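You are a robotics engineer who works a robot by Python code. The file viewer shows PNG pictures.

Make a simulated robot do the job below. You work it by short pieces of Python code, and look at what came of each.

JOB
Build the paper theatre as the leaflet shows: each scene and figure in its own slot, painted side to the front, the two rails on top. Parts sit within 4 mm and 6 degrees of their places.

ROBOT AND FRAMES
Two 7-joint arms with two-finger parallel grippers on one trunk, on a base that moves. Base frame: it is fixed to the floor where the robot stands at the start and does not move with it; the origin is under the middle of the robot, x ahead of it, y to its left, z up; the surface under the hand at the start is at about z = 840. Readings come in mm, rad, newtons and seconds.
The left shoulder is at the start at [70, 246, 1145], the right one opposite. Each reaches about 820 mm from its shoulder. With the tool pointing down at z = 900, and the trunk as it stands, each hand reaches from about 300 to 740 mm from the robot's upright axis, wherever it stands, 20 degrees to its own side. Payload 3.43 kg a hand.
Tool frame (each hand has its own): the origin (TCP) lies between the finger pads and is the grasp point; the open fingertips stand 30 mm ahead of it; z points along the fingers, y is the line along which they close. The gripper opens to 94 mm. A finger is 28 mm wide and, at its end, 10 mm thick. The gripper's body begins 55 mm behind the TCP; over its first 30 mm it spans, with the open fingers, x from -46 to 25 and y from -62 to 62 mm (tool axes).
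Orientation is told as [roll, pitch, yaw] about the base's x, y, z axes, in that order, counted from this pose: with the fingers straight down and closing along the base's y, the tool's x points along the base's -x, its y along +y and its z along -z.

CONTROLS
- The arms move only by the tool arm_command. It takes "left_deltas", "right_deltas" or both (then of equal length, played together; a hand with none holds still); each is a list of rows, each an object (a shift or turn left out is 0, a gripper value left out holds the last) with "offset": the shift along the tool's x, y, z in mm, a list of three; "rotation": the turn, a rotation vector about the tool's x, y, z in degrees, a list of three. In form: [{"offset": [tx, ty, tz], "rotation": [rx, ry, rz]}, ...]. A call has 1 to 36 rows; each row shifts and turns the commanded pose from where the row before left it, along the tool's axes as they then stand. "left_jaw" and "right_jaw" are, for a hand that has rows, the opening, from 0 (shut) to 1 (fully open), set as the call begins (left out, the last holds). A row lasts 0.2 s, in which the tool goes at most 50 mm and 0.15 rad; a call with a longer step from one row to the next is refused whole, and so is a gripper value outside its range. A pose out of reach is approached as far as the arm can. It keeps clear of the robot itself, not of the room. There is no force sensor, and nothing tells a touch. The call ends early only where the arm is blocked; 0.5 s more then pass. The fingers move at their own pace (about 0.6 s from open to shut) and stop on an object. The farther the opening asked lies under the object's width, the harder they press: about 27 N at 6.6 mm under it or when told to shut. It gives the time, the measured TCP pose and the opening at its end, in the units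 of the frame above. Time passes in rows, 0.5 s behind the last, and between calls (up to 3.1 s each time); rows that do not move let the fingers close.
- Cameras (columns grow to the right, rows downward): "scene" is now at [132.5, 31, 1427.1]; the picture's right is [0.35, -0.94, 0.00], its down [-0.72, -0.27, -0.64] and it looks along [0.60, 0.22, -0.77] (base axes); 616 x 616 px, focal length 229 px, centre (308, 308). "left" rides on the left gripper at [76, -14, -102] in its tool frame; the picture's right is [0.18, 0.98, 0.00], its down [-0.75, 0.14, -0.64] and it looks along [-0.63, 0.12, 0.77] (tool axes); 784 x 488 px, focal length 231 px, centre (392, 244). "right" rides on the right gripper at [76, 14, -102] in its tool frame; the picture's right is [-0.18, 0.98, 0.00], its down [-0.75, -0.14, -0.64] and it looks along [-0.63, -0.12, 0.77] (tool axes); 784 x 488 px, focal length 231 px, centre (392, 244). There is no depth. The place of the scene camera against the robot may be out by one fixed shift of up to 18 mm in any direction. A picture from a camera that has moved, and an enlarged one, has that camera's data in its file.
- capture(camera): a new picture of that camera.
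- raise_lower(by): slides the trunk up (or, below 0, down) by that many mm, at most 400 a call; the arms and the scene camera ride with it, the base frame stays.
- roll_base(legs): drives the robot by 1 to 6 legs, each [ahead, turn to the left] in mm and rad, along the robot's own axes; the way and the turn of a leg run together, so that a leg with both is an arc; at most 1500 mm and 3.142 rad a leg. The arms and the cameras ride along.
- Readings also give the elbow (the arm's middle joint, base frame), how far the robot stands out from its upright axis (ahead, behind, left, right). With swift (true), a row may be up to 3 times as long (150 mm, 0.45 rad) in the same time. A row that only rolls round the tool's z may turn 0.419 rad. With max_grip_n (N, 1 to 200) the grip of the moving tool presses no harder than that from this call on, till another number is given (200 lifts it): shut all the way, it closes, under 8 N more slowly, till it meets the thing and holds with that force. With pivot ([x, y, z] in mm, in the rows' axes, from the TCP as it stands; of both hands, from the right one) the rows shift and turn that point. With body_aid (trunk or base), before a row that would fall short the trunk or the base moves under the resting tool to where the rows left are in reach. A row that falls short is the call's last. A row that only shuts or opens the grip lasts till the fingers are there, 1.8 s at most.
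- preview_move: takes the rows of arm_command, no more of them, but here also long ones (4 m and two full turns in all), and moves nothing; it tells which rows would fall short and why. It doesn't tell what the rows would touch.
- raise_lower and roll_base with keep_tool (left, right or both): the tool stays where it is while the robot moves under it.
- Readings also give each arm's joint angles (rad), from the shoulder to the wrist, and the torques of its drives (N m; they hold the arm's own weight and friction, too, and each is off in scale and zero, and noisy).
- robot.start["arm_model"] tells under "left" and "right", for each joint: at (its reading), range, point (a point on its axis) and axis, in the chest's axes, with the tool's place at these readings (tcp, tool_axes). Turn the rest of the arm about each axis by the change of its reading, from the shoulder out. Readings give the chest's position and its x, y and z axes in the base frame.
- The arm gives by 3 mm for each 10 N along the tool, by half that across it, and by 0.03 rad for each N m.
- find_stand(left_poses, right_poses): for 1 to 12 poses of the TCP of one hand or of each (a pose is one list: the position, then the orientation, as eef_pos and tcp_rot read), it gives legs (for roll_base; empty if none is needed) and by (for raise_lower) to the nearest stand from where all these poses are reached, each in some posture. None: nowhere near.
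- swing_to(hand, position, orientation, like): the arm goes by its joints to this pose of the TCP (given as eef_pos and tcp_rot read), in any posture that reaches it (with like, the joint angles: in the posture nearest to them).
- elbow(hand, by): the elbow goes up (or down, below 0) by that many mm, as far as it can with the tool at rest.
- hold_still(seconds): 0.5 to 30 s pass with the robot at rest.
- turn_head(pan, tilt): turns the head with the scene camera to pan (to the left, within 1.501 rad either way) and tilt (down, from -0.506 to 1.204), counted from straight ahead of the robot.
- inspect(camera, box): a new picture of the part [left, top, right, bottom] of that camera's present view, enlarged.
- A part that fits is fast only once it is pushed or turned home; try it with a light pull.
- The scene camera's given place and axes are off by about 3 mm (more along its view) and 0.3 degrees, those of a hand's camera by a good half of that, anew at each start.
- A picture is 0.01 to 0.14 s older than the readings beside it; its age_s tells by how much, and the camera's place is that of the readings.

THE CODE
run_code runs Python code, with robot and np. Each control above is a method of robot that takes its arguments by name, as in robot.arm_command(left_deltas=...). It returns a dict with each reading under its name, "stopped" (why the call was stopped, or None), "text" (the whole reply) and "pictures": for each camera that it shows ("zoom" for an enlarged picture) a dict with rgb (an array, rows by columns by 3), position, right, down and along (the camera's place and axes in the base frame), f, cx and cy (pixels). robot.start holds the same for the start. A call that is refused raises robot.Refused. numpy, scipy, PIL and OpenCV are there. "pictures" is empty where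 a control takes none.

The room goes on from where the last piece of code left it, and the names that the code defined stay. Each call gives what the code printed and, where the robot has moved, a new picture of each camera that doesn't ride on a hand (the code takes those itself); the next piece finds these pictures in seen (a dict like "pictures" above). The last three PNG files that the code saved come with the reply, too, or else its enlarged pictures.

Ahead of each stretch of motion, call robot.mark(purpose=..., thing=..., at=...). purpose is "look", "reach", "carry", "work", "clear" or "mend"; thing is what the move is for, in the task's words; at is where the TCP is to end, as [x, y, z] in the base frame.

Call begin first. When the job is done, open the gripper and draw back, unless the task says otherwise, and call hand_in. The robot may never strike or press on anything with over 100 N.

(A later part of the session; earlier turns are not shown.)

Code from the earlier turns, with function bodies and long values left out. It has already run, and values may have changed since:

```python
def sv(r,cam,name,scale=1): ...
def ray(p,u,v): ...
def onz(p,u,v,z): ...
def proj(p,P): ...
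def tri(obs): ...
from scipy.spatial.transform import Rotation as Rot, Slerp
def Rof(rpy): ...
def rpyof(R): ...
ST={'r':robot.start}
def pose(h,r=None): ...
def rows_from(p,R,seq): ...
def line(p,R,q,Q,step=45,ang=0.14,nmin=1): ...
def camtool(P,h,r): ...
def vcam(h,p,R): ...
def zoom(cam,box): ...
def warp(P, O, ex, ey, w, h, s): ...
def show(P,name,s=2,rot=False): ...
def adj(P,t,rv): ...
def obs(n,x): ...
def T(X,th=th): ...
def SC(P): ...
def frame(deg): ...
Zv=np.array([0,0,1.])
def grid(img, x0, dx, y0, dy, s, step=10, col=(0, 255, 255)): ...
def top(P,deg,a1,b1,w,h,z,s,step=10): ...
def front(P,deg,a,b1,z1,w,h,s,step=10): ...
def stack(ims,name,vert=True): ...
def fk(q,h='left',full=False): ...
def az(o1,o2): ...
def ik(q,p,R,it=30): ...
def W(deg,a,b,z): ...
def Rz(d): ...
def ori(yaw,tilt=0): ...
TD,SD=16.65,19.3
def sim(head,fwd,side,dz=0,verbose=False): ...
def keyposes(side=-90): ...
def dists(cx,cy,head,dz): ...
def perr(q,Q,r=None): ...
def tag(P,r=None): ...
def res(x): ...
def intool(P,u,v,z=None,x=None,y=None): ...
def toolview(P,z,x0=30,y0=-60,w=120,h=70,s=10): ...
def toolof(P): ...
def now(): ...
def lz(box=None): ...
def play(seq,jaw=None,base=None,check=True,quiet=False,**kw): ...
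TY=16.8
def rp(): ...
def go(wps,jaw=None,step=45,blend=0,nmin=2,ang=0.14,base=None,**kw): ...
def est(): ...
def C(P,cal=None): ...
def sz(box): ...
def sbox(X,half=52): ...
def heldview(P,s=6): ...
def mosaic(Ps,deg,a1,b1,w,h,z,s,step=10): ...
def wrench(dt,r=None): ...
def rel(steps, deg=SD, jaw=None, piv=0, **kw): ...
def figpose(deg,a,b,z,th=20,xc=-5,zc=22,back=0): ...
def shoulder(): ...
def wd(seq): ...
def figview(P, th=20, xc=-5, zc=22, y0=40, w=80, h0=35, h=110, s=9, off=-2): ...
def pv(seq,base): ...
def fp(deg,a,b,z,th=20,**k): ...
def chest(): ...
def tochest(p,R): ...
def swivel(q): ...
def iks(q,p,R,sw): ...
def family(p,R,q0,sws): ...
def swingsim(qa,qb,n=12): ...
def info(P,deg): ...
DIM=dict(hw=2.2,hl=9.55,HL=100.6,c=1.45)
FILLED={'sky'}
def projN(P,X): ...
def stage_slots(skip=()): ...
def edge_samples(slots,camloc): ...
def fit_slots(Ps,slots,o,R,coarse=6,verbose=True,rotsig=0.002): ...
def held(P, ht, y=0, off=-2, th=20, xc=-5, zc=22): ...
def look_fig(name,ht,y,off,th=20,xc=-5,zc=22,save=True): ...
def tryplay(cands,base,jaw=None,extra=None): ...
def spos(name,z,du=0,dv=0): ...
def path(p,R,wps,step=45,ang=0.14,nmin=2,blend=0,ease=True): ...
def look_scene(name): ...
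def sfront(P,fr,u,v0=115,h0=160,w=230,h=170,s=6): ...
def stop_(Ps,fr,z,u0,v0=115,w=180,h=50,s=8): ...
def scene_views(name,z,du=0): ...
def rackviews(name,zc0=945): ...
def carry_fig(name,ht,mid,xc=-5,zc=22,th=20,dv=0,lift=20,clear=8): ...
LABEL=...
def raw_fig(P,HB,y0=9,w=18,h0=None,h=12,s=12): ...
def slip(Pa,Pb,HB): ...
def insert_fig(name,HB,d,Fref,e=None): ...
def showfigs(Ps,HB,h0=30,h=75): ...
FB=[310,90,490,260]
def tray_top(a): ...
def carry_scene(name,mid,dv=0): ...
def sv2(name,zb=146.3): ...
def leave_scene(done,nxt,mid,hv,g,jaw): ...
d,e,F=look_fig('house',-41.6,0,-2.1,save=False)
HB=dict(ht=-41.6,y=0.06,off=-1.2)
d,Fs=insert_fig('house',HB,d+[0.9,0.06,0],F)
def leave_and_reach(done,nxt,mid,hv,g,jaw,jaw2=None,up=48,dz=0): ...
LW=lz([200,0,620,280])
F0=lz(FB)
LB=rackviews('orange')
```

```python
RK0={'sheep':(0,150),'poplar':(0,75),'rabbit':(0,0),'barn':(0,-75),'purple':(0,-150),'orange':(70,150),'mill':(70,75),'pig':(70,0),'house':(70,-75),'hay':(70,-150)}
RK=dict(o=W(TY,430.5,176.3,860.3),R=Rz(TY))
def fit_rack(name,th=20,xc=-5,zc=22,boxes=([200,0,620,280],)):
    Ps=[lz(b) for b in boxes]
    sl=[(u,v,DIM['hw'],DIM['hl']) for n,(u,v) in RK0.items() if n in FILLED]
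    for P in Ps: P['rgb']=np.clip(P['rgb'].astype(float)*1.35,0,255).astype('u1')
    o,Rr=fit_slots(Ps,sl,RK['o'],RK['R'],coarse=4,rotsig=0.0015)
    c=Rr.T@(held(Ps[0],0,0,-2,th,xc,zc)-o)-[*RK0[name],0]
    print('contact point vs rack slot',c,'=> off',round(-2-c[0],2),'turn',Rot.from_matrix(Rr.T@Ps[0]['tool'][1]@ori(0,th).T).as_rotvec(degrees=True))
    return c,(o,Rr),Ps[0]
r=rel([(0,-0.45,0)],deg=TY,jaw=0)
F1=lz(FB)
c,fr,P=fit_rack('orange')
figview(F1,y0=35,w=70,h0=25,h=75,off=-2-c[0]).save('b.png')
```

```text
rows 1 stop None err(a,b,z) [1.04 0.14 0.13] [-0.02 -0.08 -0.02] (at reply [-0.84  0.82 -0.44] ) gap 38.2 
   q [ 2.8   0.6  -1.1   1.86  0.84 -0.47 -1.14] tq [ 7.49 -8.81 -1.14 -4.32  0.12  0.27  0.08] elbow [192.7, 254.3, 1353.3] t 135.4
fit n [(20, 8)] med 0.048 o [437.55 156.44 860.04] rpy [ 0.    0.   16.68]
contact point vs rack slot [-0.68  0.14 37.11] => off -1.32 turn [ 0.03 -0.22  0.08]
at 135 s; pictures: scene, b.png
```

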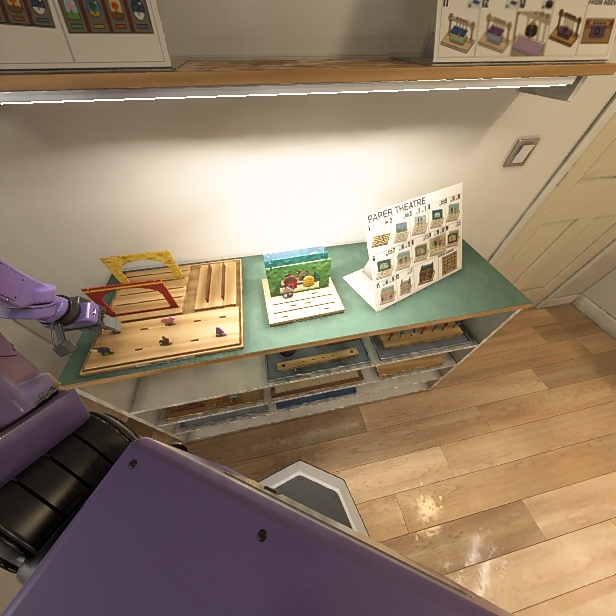

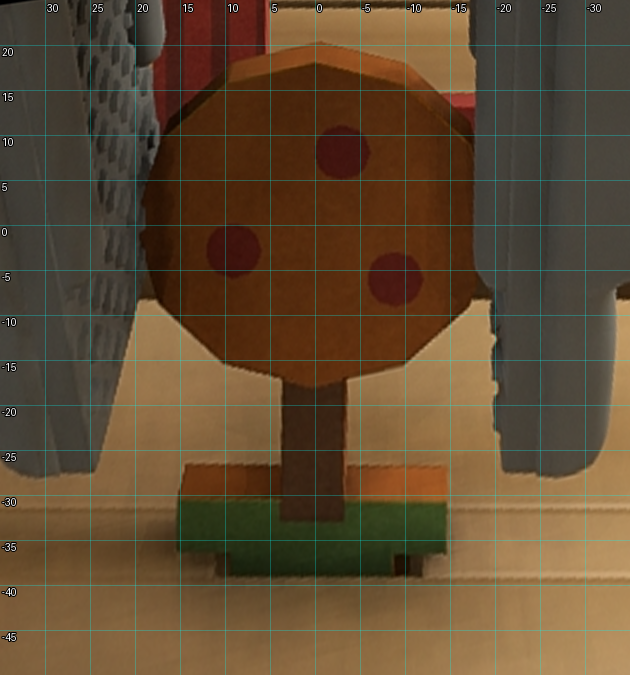

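```python
r=carry_fig('orange',-50.8,[fp(TY,498,300,960),fp(TY,495,100,962),fp(SD,498,-255,948)])
d,e,F=look_fig('orange',-50.8,0,-1.32,save=False)
stack([figview(P,y0=35,w=70,h0=22,h=88,off=-1.32) for P in (F1,F)],'a.png',vert=False)
```

```text
skip 20 left hand would fall short: row 13 (row 13: the arm would meet the robot's body; short by 21.0 mm and 0.0 rad; another posture of the arm reaches the last pose; with body
skip 25 left hand would fall short: row 16 (row 16: the arm would meet the robot's body; short by 34.0 mm and 0.0 rad; another posture of the arm reaches the last pose; with body
skip 31 left hand would fall short: row 21 (row 21: the arm would meet the robot's body; short by 25.0 mm and 0.0 rad; another posture of the arm reaches the last pose; with body
Traceback (most recent call last):
  File "code93", line 2, in <module>
    r=carry_fig('orange',-50.8,[fp(TY,498,300,960),fp(TY,495,100,962),fp(SD,498,-255,948)])
  File "code73", line 7, in carry_fig
    return tryplay(cs,b,extra=[fp(SD,*spos(name,z,dv=dv),th,xc=xc,zc=zc) for z in (zs,zs-14)])
  File "code54", line 4, in tryplay
    t=pv(seq+(extra or []),base)
  File "code46", line 3, in pv
    t=robot.preview_move(left_deltas=rows_from(*base,seq))['text'].split('\n')[0];return t[:170]
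      ~~~~~~~~~~~~~~~~~~^^^^^^^^^^^^^^^^^^^^^^^^^^^^^^^^^^
Refused: the rows must be a list of 1 to 36 entries
at 135 s; pictures: scene
```

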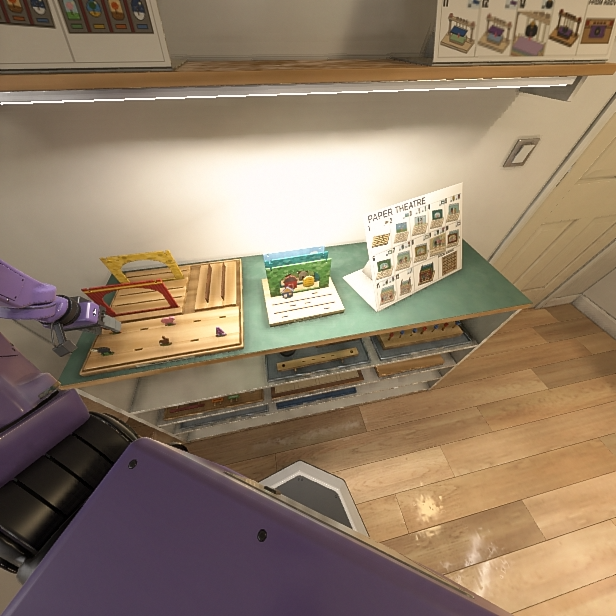

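```python
def carry_fig(name,ht,mids,xc=-5,zc=22,th=20,dv=0,lift=20,clear=8):
    b=est();p,R=b;zs=861.6-ht
    robot.mark(purpose='carry',thing=LABEL[name],at=list(map(float,fp(SD,*spos(name,zs-14,dv=dv),th,xc=xc,zc=zc)[0])))
    end=[fp(SD,*spos(name,zs+clear+14,du=-14,dv=dv),th,xc=xc,zc=zc),fp(SD,*spos(name,zs+clear,du=-1,dv=dv),th,xc=xc,zc=zc)]
    cs=[path(p,R,[(p+Zv*lift,R)],step=10,ease=False)+path(p+Zv*lift,R,mid+end,blend=14,step=s) for s in (45,34,26) for mid in mids]
    return tryplay([c for c in cs if len(c)<=34],b,extra=[fp(SD,*spos(name,z,dv=dv),th,xc=xc,zc=zc) for z in (zs,zs-14)])
r=carry_fig('orange',-50.8,[[fp(TY,498,300,960,17),fp(TY,497,100,962,t),fp(SD,498,-120,960,t+3),fp(SD,500,-255,950,17)] for t in (12,6,0)])
d,e,F=look_fig('orange',-50.8,0,-1.32,save=False)
stack([figview(P,y0=35,w=70,h0=22,h=88,off=-1.32) for P in (F1,F)],'a.png',vert=False)
```

```text
skip 20 left hand would fall short: row 14 (row 14: the arm would meet the robot's body; short by 11.0 mm and 0.0 rad; another posture of the arm reaches the last pose; with body
rows 20 stop None err(a,b,z) [ 4.71 -2.    0.06] [-0.11 -0.11  0.23] (at reply [ 2.51 -3.45  0.74] ) gap 38.2 
   q [ 2.26 -0.26  0.    1.35  0.06 -0.77  1.14] tq [21.82  1.61 -2.4  -5.05 -0.39  0.3   0.06] elbow [263.8, -34.5, 1301.3] t 140.0
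fit n [(162, 44)] med 0.038 o [ 537.84 -253.38  860.99] rpy [ 0.    0.02 19.28]
orange tab offset [ 4.21 -2.62  8.71] turn [-0.11 -0.13  0.25]
at 140 s; pictures: scene, a.png
```

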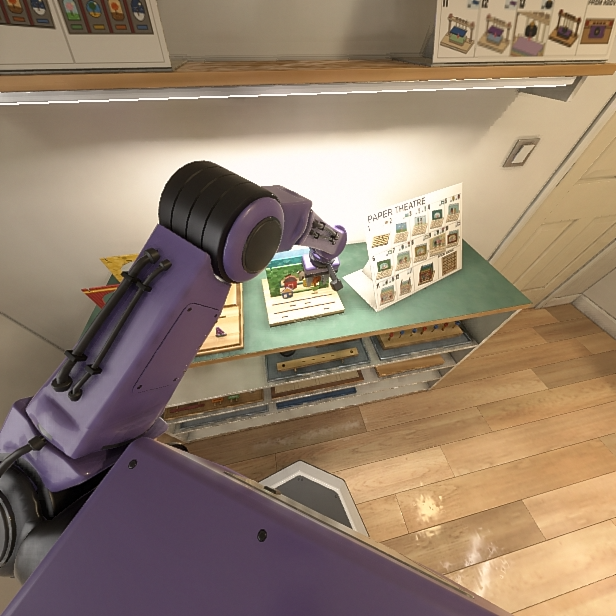

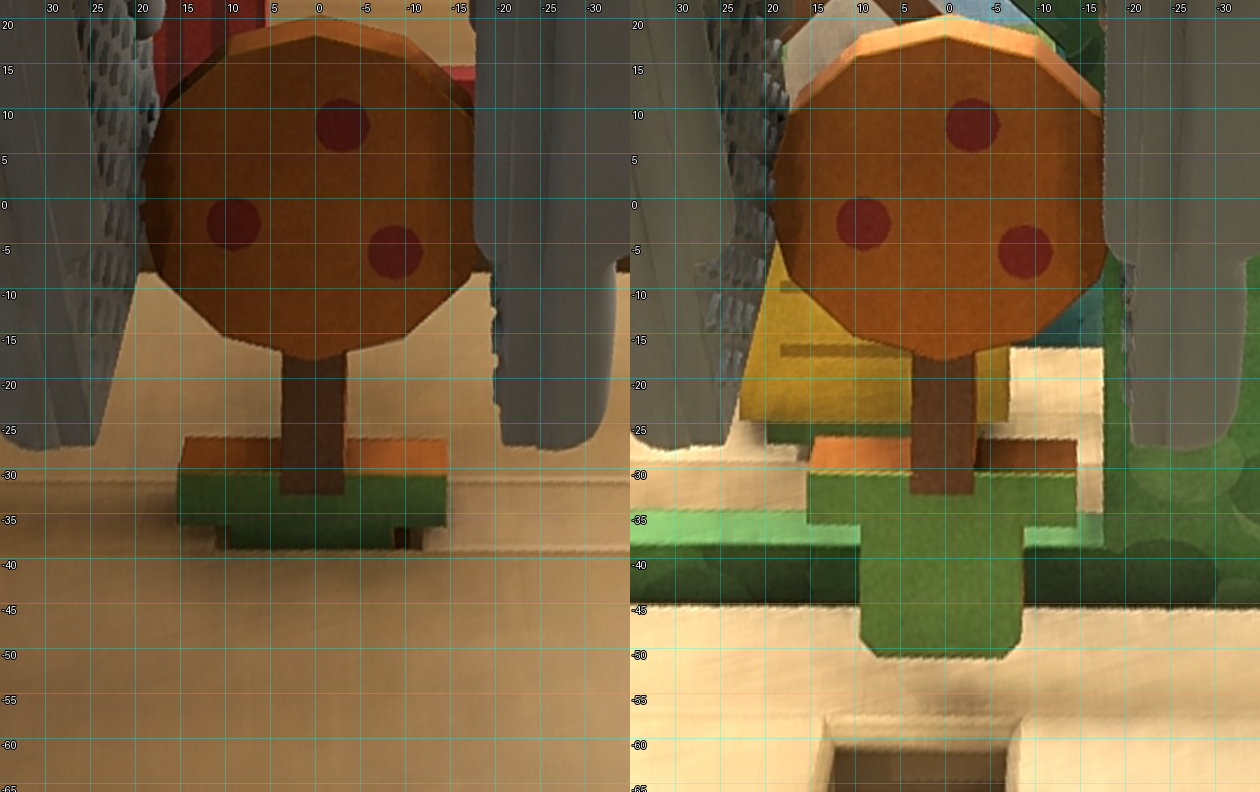

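```python
import inspect
HB=dict(ht=-51.1,y=0.4,off=-1.32); d,Fs=insert_fig('orange',HB,d+[0,0.4,-0.3],F); showfigs(Fs,HB)
```

```text
rows 2 stop None err(a,b,z) [-1.05  1.98  0.82] [-0.02 -0.11  0.05] (at reply [-2.48  1.05 -0.26] ) gap 38.2 
   q [ 2.27 -0.23  0.04  1.38 -0.04 -0.75  1.2 ] tq [20.65  1.97 -1.52 -4.87 -0.36  0.3   0.14] elbow [267.9, -27.4, 1302.4] t 140.9
fit n [(161, 42)] med 0.049 o [ 536.61 -253.8   862.31] rpy [-0.02  0.01 19.4 ]
orange tab offset [-0.45  1.5   2.63] turn [-0.11 -0.21  0.22]
rows 3 stop None err(a,b,z) [0.51 0.11 0.11] [ 0.07  0.03 -0.06] (at reply [ 0.6   0.27 -0.71] ) gap 38.2 
   q [ 2.25 -0.23  0.04  1.37 -0.05 -0.74  1.2 ] tq [20.72  2.09 -1.59 -5.25 -0.18  0.08  0.07] elbow [270.6, -29.6, 1298.3] t 142.0
fit n [(159, 36)] med 0.046 o [ 536.29 -253.98  861.92] rpy [ 0.04  0.13 19.34]
orange tab offset [ 0.01  0.03 -4.03] turn [-0.06 -0.22  0.24]
slip (array([0.  , 0.08]), 0.6)
rows 2 stop None err(a,b,z) [-0.01  0.63  1.1 ] [-0.09  0.04 -0.06] (at reply [-0.05  0.45  0.45] ) gap 38.2 
   q [ 2.23 -0.24  0.04  1.37 -0.05 -0.72  1.2 ] tq [20.92  1.51 -1.9  -5.12 -0.34  0.32  0.11] elbow [269.8, -29.2, 1294.5] t 142.8
fit n [(152, 36)] med 0.045 o [ 536.21 -253.6   862.02] rpy [ 0.01  0.22 19.29]
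orange tab offset [  0.16   0.28 -13.36] turn [-0.05 -0.27  0.22]
slip (array([ 0.  , -2.08]), 0.48)
at 143 s; pictures: scene, a.png
```

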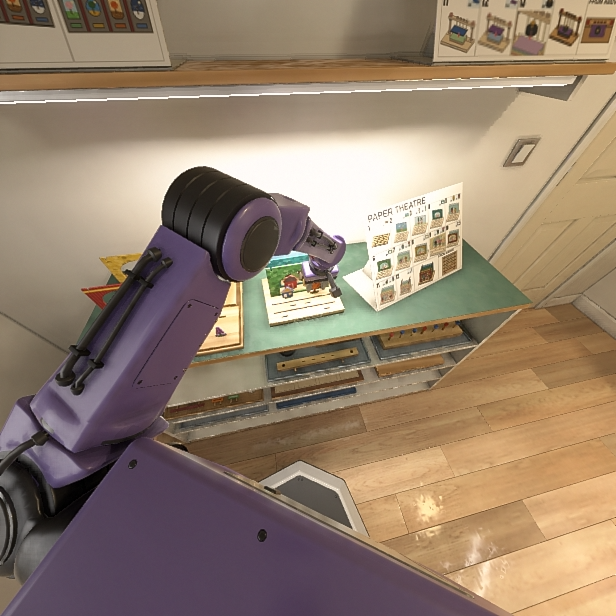

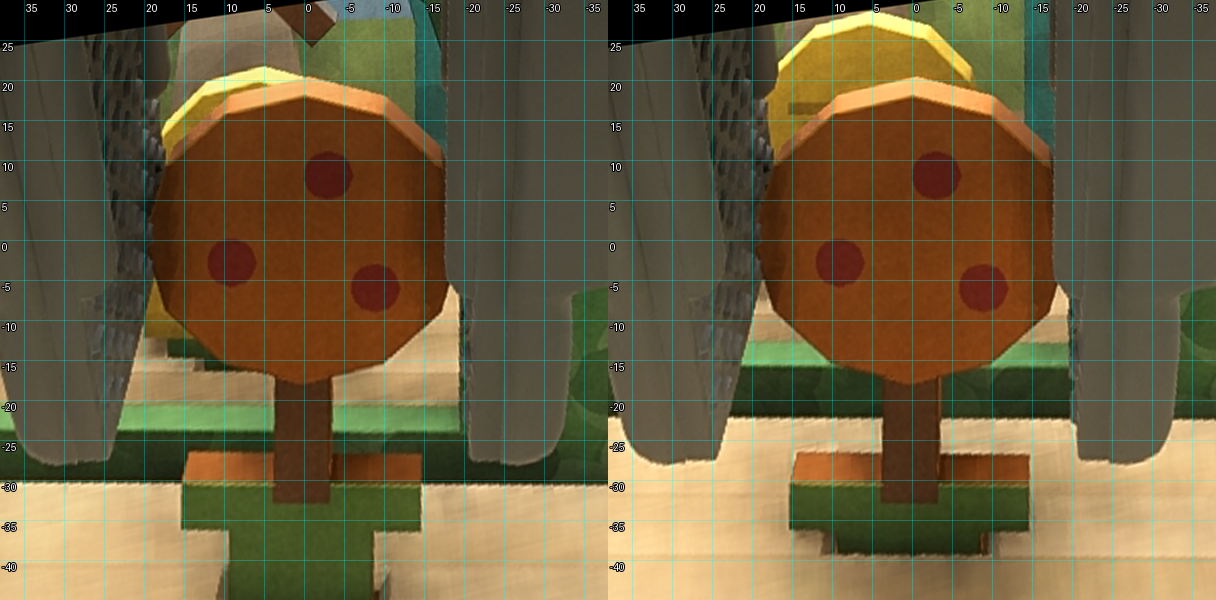

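```python
p,R=est();ea,eb=frame(SD);out=p-ea*28+Zv*48
print(T(p,np.radians(SD)))
hd=-0.269; sh=np.array([np.cos(hd),np.sin(hd),0])*160
tgt=W(TY,704,264.5,1035); hv=(tgt-sh,ori(TY-90))
mid=[(W(SD,465,-255,1010),ori(SD-12,13)),(W(TY,490,40,1036),ori(TY-55,2))]
cands=[path(p,R,[(out,R)]+mid+[hv],blend=20,step=s) for s in (45,34,26)]
for c in cands: print(len(c),pv(c,(p,R)))
print(ST['r']['text'][-900:])
```

```text
[ 514.34 -298.8   918.42]
19 every row is in reach
24 every row is in reach
31 every row is in reach
8
left_eef_pos: [584.2, -112.1, 918.1]
left_tcp_rot: [0.0, -0.348, 0.34]
left_finger_gap: 38.2
left_joint angles: [2.232, -0.236, 0.035, 1.367, -0.052, -0.724, 1.197]
left_joint torques: [20.92, 1.51, -1.9, -5.12, -0.34, 0.32, 0.11]
left_elbow: [269.8, -29.2, 1294.5]
right_eef_pos: [250.9, -759.1, 1069.5]
right_tcp_rot: [0.003, -0.901, -0.368]
right_finger_gap: 94.2
right_joint angles: [1.215, 1.943, 1.97, 2.033, 1.237, 0.813, -3.012]
right_joint torques: [5.12, 5.15, 8.24, -1.2, -0.15, -0.46, -0.14]
right_elbow: [-214.7, -625.3, 1184.5]
left joints allow a turn about the tool's z of: [4.887, -0.698]
trunk travel left (down, up): [-725.0, 115.0]
robot x, y, heading: [-75.9, -118.7, -0.269]
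stands out: [669.0, 272.0, 312.0, 595.0]
chest position: [-74.3, -119.3, 1144.7]
chest axes: [[0.9642, -0.2652, -0.0002], [0.2652, 0.9642, 0.0002], [0.0001, -0.0003, 1.0]]
head pan, tilt: [0.36, 0.881]
at 143 s; pictures: scene
```

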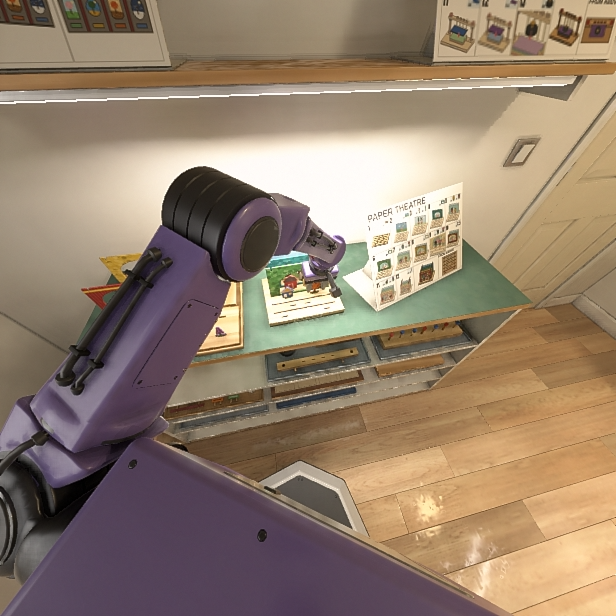

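```python
robot.mark(purpose='clear',thing=LABEL['orange'],at=list(map(float,out)))
rel([(0,0,-0.4)],jaw=48,check=False);FILLED.add('orange')
robot.mark(purpose='reach',thing=LABEL['yellow'],at=list(map(float,W(TY,705.5,264.5,991))))
b=est();tryplay([path(*b,[(out,R)]+mid+[hv],blend=20,step=s) for s in (45,34)],b)
print(T(now()[0],np.radians(TY)))
P0=lz([200,0,600,300])
show(P0['rgb']) if False else None
```

```text
rows 1 stop None err(a,b,z) [0.   0.01 0.56] [-0.01 -0.08  0.02] (at reply [-0.08 -0.28 -0.02] ) gap 48.1 
   q [ 2.23 -0.24  0.03  1.37 -0.05 -0.72  1.2 ] tq [21.18  1.41 -1.83 -4.96 -0.24  0.23  0.1 ] elbow [269.8, -29.2, 1294.5] t 143.3
rows 19 stop None err(a,b,z) [ 3.05  2.03 -2.86] [-0.12  0.14 -0.  ] (at reply [ 1.82  2.87 -1.7 ] ) gap 48.1 
   q [ 2.7   0.74 -0.85  1.1   0.32 -1.43 -1.63] tq [  9.64 -10.49   0.02  -5.7   -0.18   0.17   0.12] elbow [211.1, 277.4, 1317.9] t 147.8
[ 571.64  351.89 1032.14]
at 148 s; pictures: scene, 654_zoom.png
```

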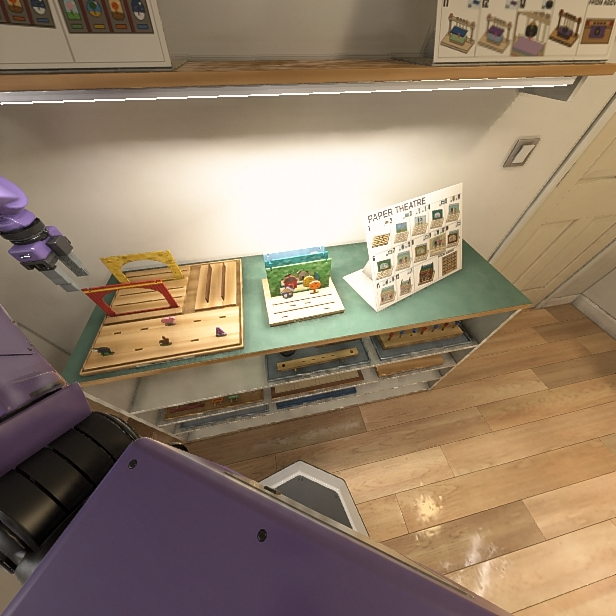

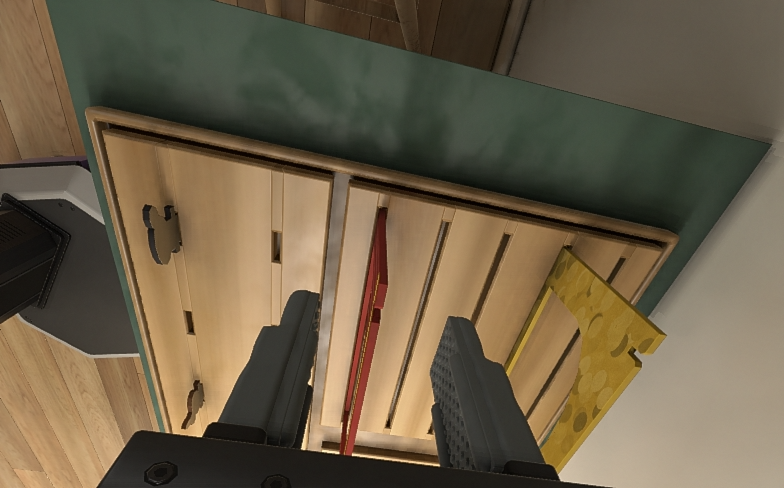

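```python
r=robot.roll_base(legs=[[160,0]]);ST['r']=r;print(r['stopped'],r['robot x, y, heading'],r['left_eef_pos'],r['left_elbow'],T(shoulder(),np.radians(TY)))
LB=tray_top(705.5)
```

```text
None [83.3, -165.2, -0.269] [601.2, 457.9, 1033.9] [370.0, 230.7, 1318.0] [ 221.42   -8.72 1146.06]
tcp [ 707.61  263.29 1034.01] cam [ 693.03  340.72 1135.91] rpy [ -0.06  -0.16 -73.19] [ -0.11  -0.17 -73.28]
at 150 s; pictures: scene, b.png
```

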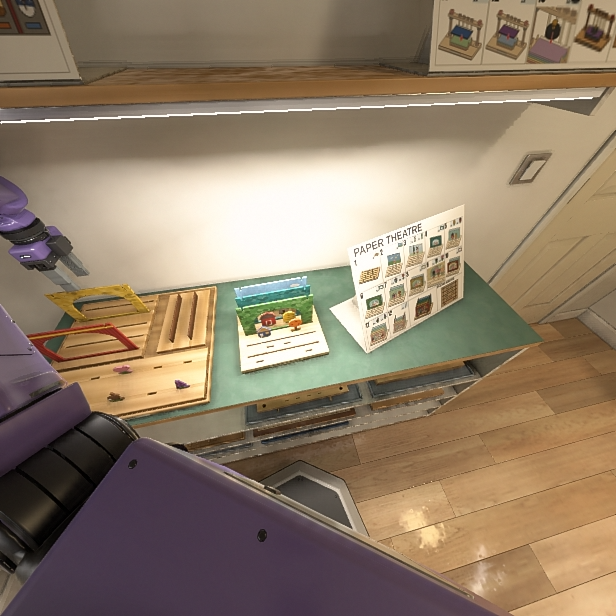

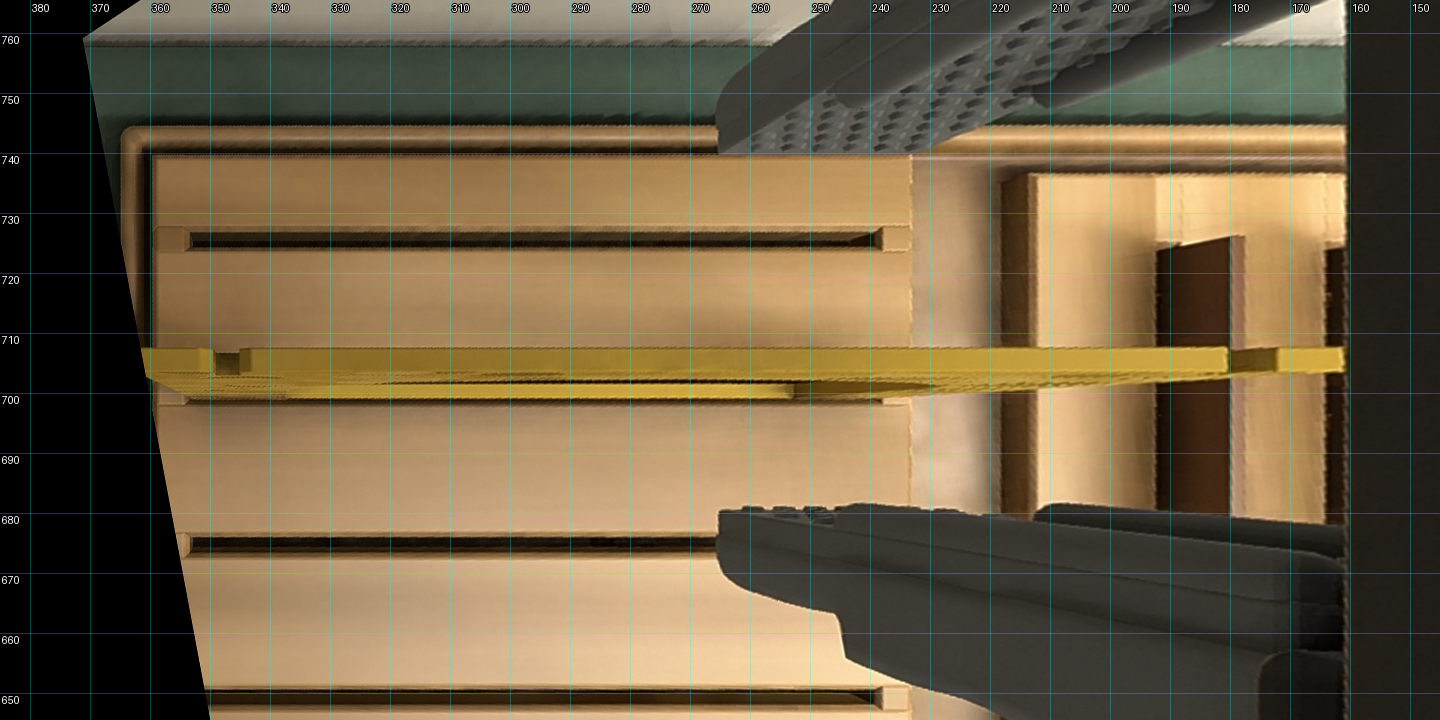

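```python
go([(W(TY,705.6,262.6,992.0),ori(TY-90))],jaw=16,step=16,base=LB['tool'])
LB=lz([230,0,520,170]);LC=lz([250,130,490,300]);info(LB,TY)
A=toolview(LB,12,x0=110,y0=-25,w=50,h=70,s=9);B=toolview(LC,12,x0=-45,y0=-25,w=50,h=70,s=9)
A.save('a.png');B.save('b.png')
```

```text
rows 4 stop None err(a,b,z) [-0.07  1.35  0.09] [-0.08  0.12 -0.13] (at reply [-0.51  0.66  0.1 ] ) gap 15.9 
   q [ 2.66  0.78 -0.83  1.15  0.28 -1.31 -1.67] tq [  9.72 -10.12   0.28  -5.62  -0.17   0.17   0.04] elbow [371.5, 239.1, 1302.2] t 151.2
tcp [705.5  263.95 992.09] cam [ 691.22  341.27 1094.11] rpy [ -0.12  -0.08 -73.33] [ -0.17  -0.17 -73.28]
at 151 s; pictures: scene, a.png, b.png
```

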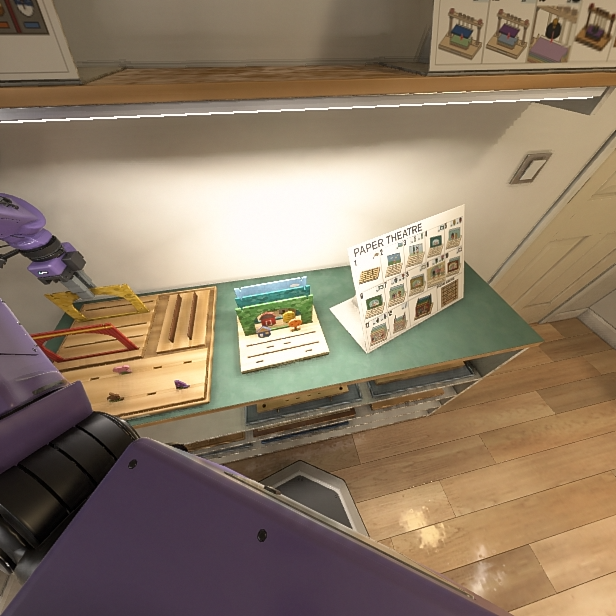

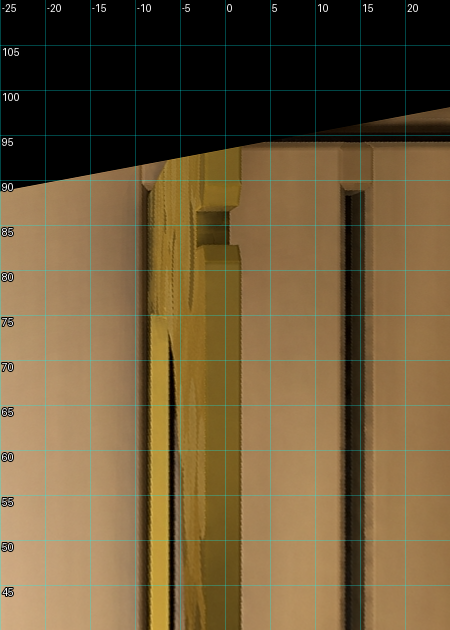

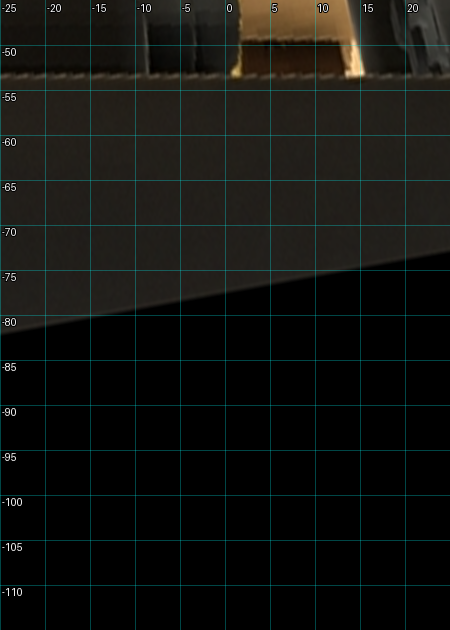

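```python
rel([(-0.3,-0.2,0)],deg=TY,jaw=0,check=False)
LB=lz([230,0,520,170]);info(LB,TY);toolview(LB,12,x0=110,y0=-25,w=50,h=70,s=9).save('a.png')
b=est();p,R=b;a_,b_,_=spos('yellow',0);print(a_,b_)
end=[(W(SD,a_-18,b_+8,1036),ori(SD-90)),(W(SD,a_,b_,1020),ori(SD-90))]
for mid in ([(W(TY,700,18,1043),ori(TY-90)),(W(TY,545,14,1043),ori(TY-90)),(W(TY,496,-40,1043),ori(TY-90))],):
  for s in (45,36,28):
    c=path(p,R,[(p+Zv*20,R)],step=10,ease=False)+path(p+Zv*20,R,[(p+Zv*50,R)]+mid+end,blend=22,step=s)
    print(len(c),pv(c+[(W(SD,a_,b_,z),ori(SD-90)) for z in (1005,993)],b) if len(c)<=34 else '')
    if s==45: print(np.array([T(x,np.radians(TY)) for x,_ in c]).round(0),wd(c))
```

```text
rows 1 stop None err(a,b,z) [ 0.36 -0.02  0.32] [ 0.   0.1 -0.1] (at reply [ 0.6  -0.85 -0.69] ) gap 3.2 
   q [ 2.66  0.78 -0.83  1.15  0.28 -1.31 -1.67] tq [ 10.34 -10.9    0.17  -5.54   0.01   0.1    0.19] elbow [378.1, 240.1, 1305.8] t 151.9
tcp [705.35 263.39 992.42] cam [ 691.39  340.8  1094.42] rpy [ -0.24  -0.13 -73.4 ] [ -0.17  -0.06 -73.34]
509.2148937302019 -253.59776723131438
21 left hand would fall short: row 14, 15, 16, 17, 18 (row 14: the arm would meet the robot's body; short by 4.0 mm and 0.0 rad; another posture of the arm reaches the last 
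[[ 705.  263.  999.]
 [ 705.  263. 1005.]
 [ 705.  263. 1012.]
 [ 705.  257. 1037.]
 [ 704.  214. 1042.]
 [ 703.  169. 1042.]
 [ 702.  125. 1043.]
 [ 701.   80. 1043.]
 [ 700.   35. 1043.]
 [ 665.   17. 1043.]
 [ 620.   16. 1043.]
 [ 576.   15. 1043.]
 [ 534.    2. 1043.]
 [ 505.  -31. 1043.]
 [ 497.  -74. 1042.]
 [ 498. -119. 1040.]
 [ 500. -163. 1038.]
 [ 501. -208. 1036.]
 [ 511. -228. 1028.]
 [ 518. -231. 1021.]
 [ 520. -231. 1020.]] [557, 557, 558, 558, 539, 521, 506, 496, 488, 453, 409, 365, 325, 297, 296, 310, 329, 353, 371, 377, 378]
25 left hand would fall short: row 17, 18, 19, 20, 21, 22 (row 17: the arm would meet the robot's body; short by 16.0 mm and 0.0 rad; another posture of the arm reaches the 
31 left hand would fall short: row 21, 22, 23, 24, 25, 26, 27 (row 21: the arm would meet the robot's body; short by 8.0 mm and 0.0 rad; another posture of the arm reaches t
at 152 s; pictures: scene, a.png
```

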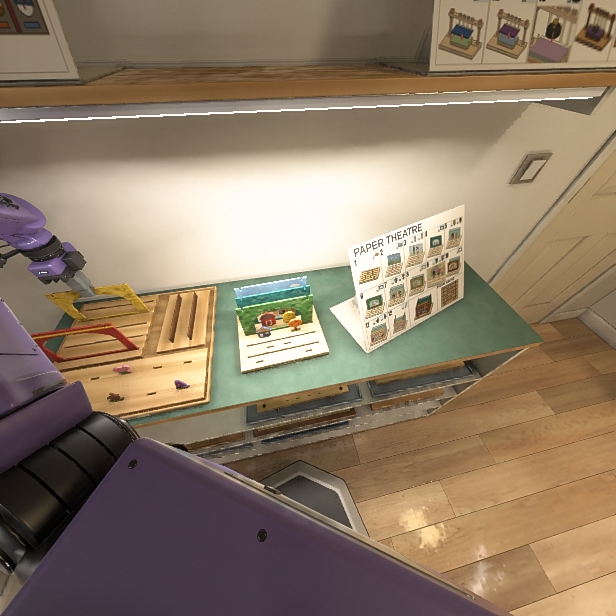

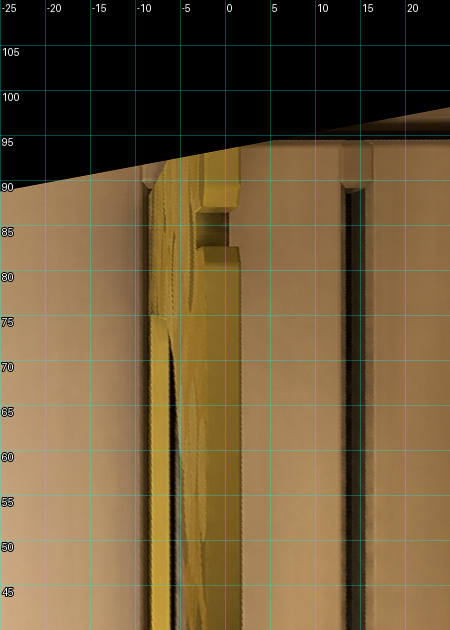

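```python
robot.mark(purpose='carry',thing=LABEL['yellow'],at=list(map(float,W(SD,a_,b_,994))))
b=est();p,R=b
c=path(p,R,[(p+Zv*20,R)],step=10,ease=False)+path(p+Zv*20,R,[(p+Zv*50,R),(W(TY,700,18,1043),ori(TY-90)),(W(TY,560,12,1045),ori(TY-90))],blend=22,step=45)
play(c,base=b)
print(T(now()[0],np.radians(TY)))
LB=lz([230,0,520,170]);toolview(LB,12,x0=110,y0=-25,w=50,h=70,s=9).save('a.png')
```

```text
rows 15 stop None err(a,b,z) [ 0.02  0.16 -0.61] [ 0.11 -0.11 -0.02] (at reply [-1.24 -0.8  -0.7 ] ) gap 2.8 
   q [ 2.91 -0.1  -0.71  2.15  0.57 -1.04 -1.6 ] tq [ 9.71 -3.04 -2.72 -4.91  0.02 -0.04  0.05] elbow [295.9, 23.0, 1423.5] t 155.3
[ 560.02   12.16 1044.39]
at 155 s; pictures: scene, a.png
```

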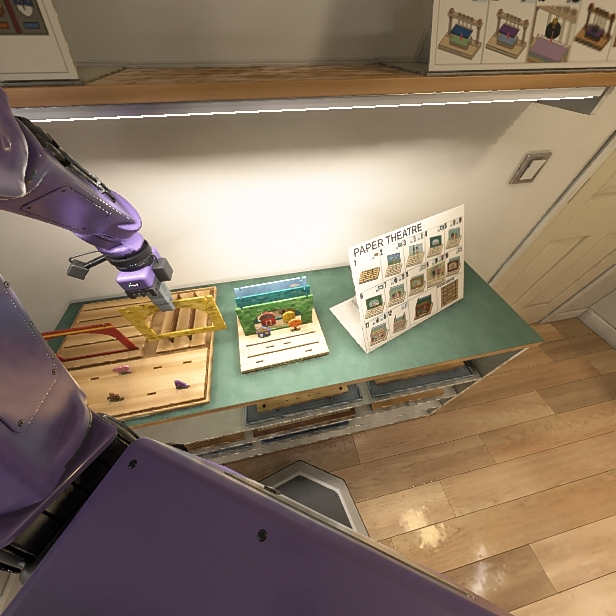

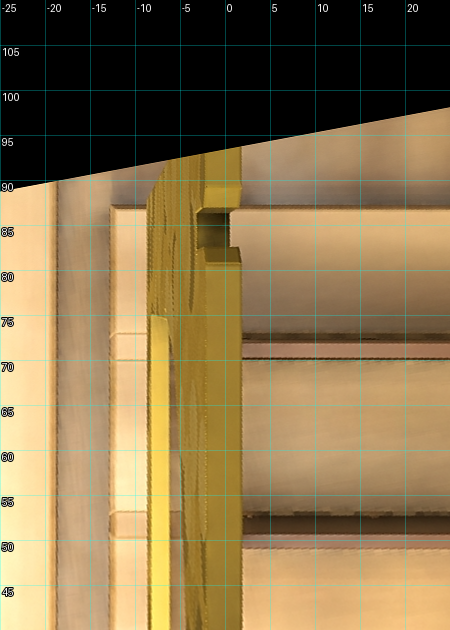

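```python
RP1=lz([300,20,620,240]);RP2=lz([330,60,560,210]);info(RP1,TY)
mosaic([RP1],TY,780,130,150,230,880,5).save('a.png')
r=robot.roll_base(legs=[[-160,0]],keep_tool='left');ST['r']=r;print(r['stopped'],r['robot x, y, heading'],T(np.array(r['left_eef_pos']),np.radians(TY)),r['left_tcp_rot'],r['left_elbow'],T(shoulder(),np.radians(TY)),r['left_joint angles'],r['clock'])
```

```text
tcp [ 560.02   12.16 1044.39] cam [ 545.2    89.11 1146.61] rpy [  0.1    0.11 -73.22] [  0.06   0.17 -73.17]
None [-73.9, -117.8, -0.27] [ 558.21   14.48 1043.2 ] [-0.001, 0.002, -1.277] [240.1, 71.3, 1371.2] [  83.93   78.28 1146.33] [2.548, 0.03, -0.546, 1.564, 0.658, -1.251, -1.293] 159.0
at 159 s; pictures: scene, a.png
```

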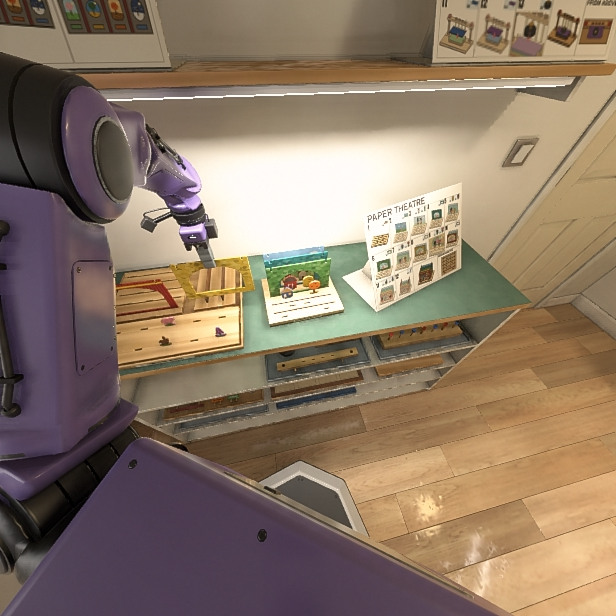

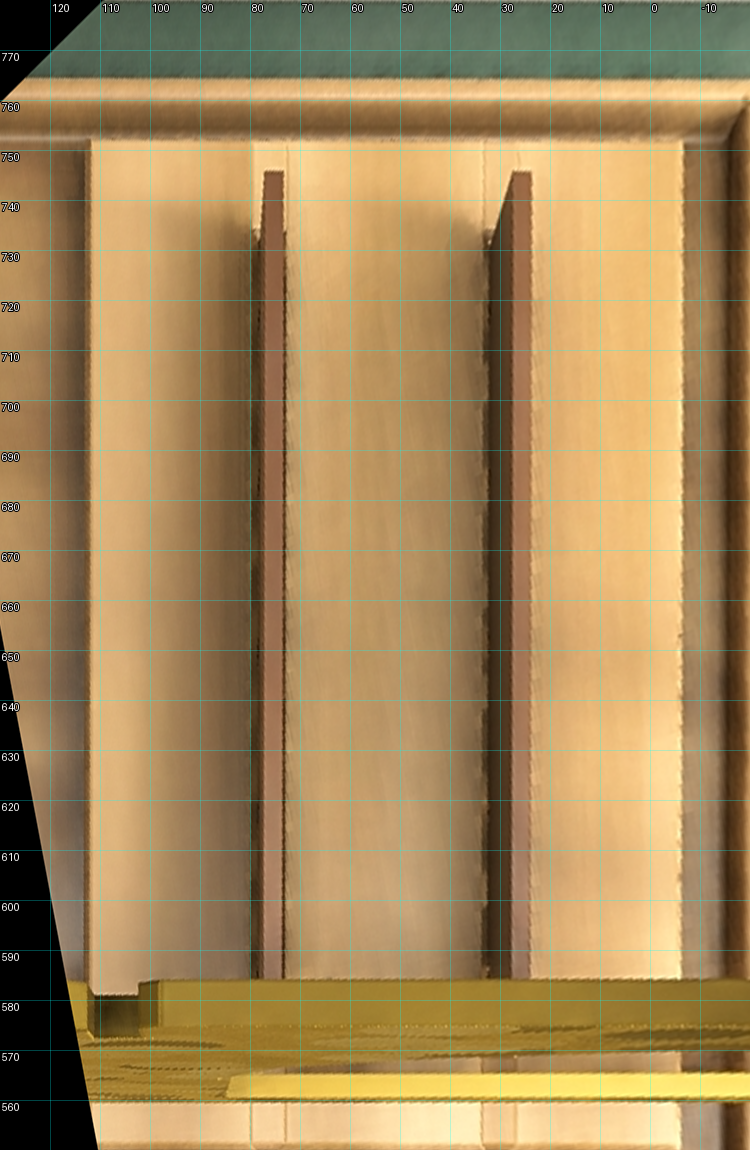

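```python
b=est();p,R=b
mid=[(W(TY,500,-4,1043),ori(TY-90))]
cs=[path(p,R,mid+end,blend=22,step=s) for s in (45,36,28)]
tryplay(cs,b,extra=[(W(SD,a_,b_,z),ori(SD-90)) for z in (1005,993)])
LB,LC,SA,fl,fs=look_scene('yellow');sv2('yellow')
```

```text
rows 10 stop None err(a,b,z) [-2.03 -1.38  0.88] [-0.04 -0.05  0.08] (at reply [-2.12 -0.32 -0.2 ] ) gap 2.8 
   q [ 2.38 -0.2  -0.15  1.28  0.65 -1.32 -0.69] tq [20.7   1.51 -2.79 -5.54 -0.07 -0.06  0.12] elbow [255.0, -10.7, 1332.5] t 161.5
fit n [(76, 28), (65, 24)] med 0.047 o [ 536.11 -253.78  861.69] rpy [ 0.02 -0.   19.31]
TCP vs slot [ -1.95  -1.1  159.2 ] tool bottom pt [-1.83 -1.26 13.2 ] turn [-0.06 -0.05  0.07]
fit n [(106, 40)] med 0.067 o [ 533.8  -253.55  861.41] rpy [ 0.   -0.   19.43]
[-1.83 -1.26 12.9 ]
at 162 s; pictures: scene, a.png, b.png
```

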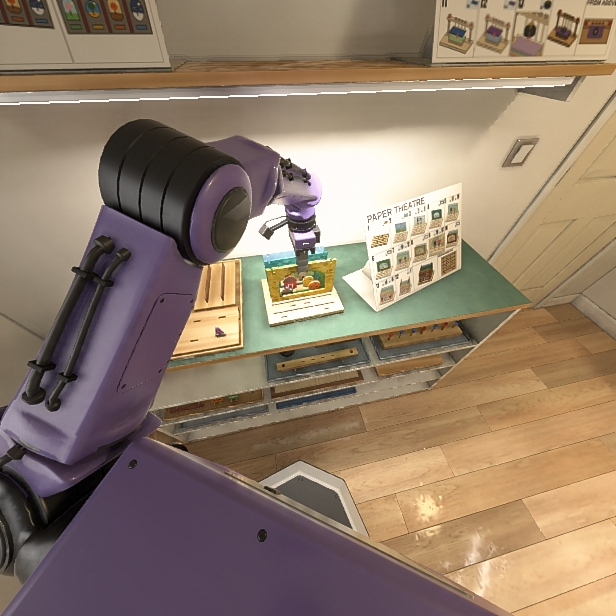

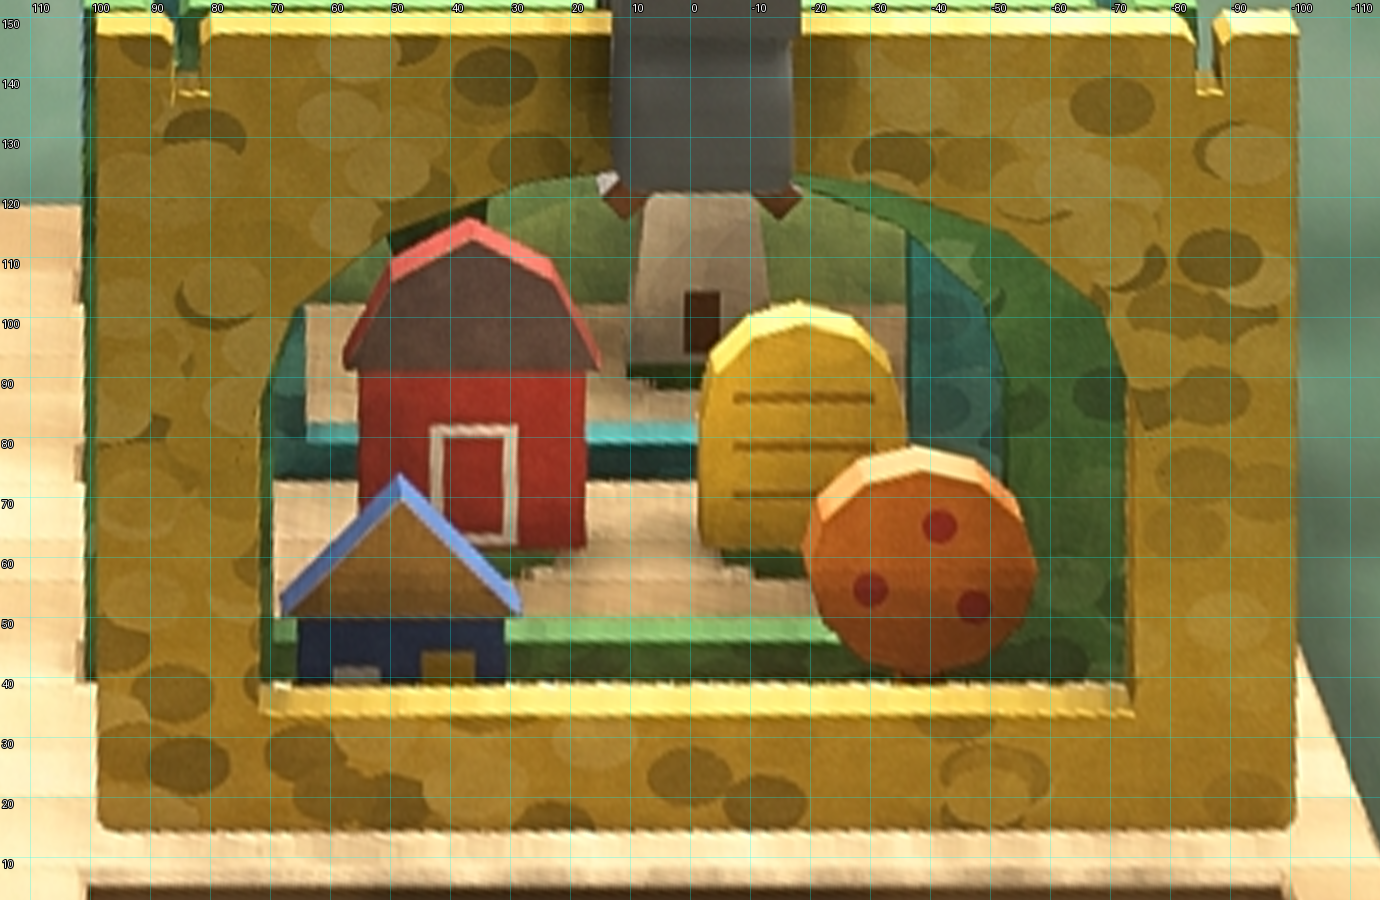

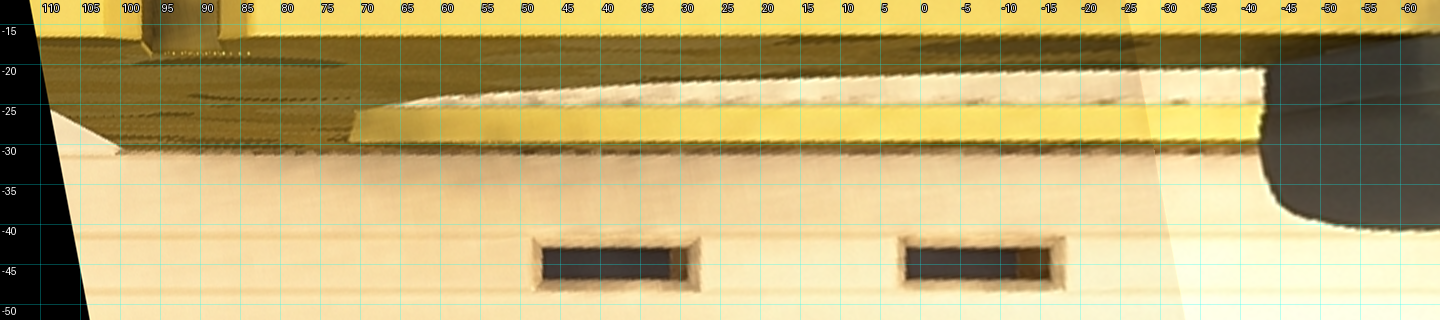

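```python
rel([(1.4,0.8,-5.5),(0.2,0.1,-5)],check=False)
LB,LC,SA,fl,fs=look_scene('yellow');sv2('yellow',145.6)
```

```text
rows 2 stop None err(a,b,z) [2.63 0.5  0.13] [-0.06 -0.06 -0.05] (at reply [0.01 1.38 1.16] ) gap 2.8 
   q [ 2.36 -0.2  -0.16  1.28  0.64 -1.29 -0.7 ] tq [20.78  1.26 -2.91 -5.28 -0.17  0.15  0.06] elbow [260.4, -7.8, 1327.6] t 162.3
fit n [(74, 28), (68, 24)] med 0.054 o [ 537.89 -253.7   861.04] rpy [ 0.02 -0.   19.24]
TCP vs slot [  0.48   0.65 148.93] tool bottom pt [0.89 0.39 2.93] turn [-0.1  -0.16  0.09]
fit n [(106, 40)] med 0.106 o [ 533.86 -253.7   861.36] rpy [ 0.    0.   19.38]
[0.89 0.39 3.33]
at 162 s; pictures: scene, a.png, b.png
```

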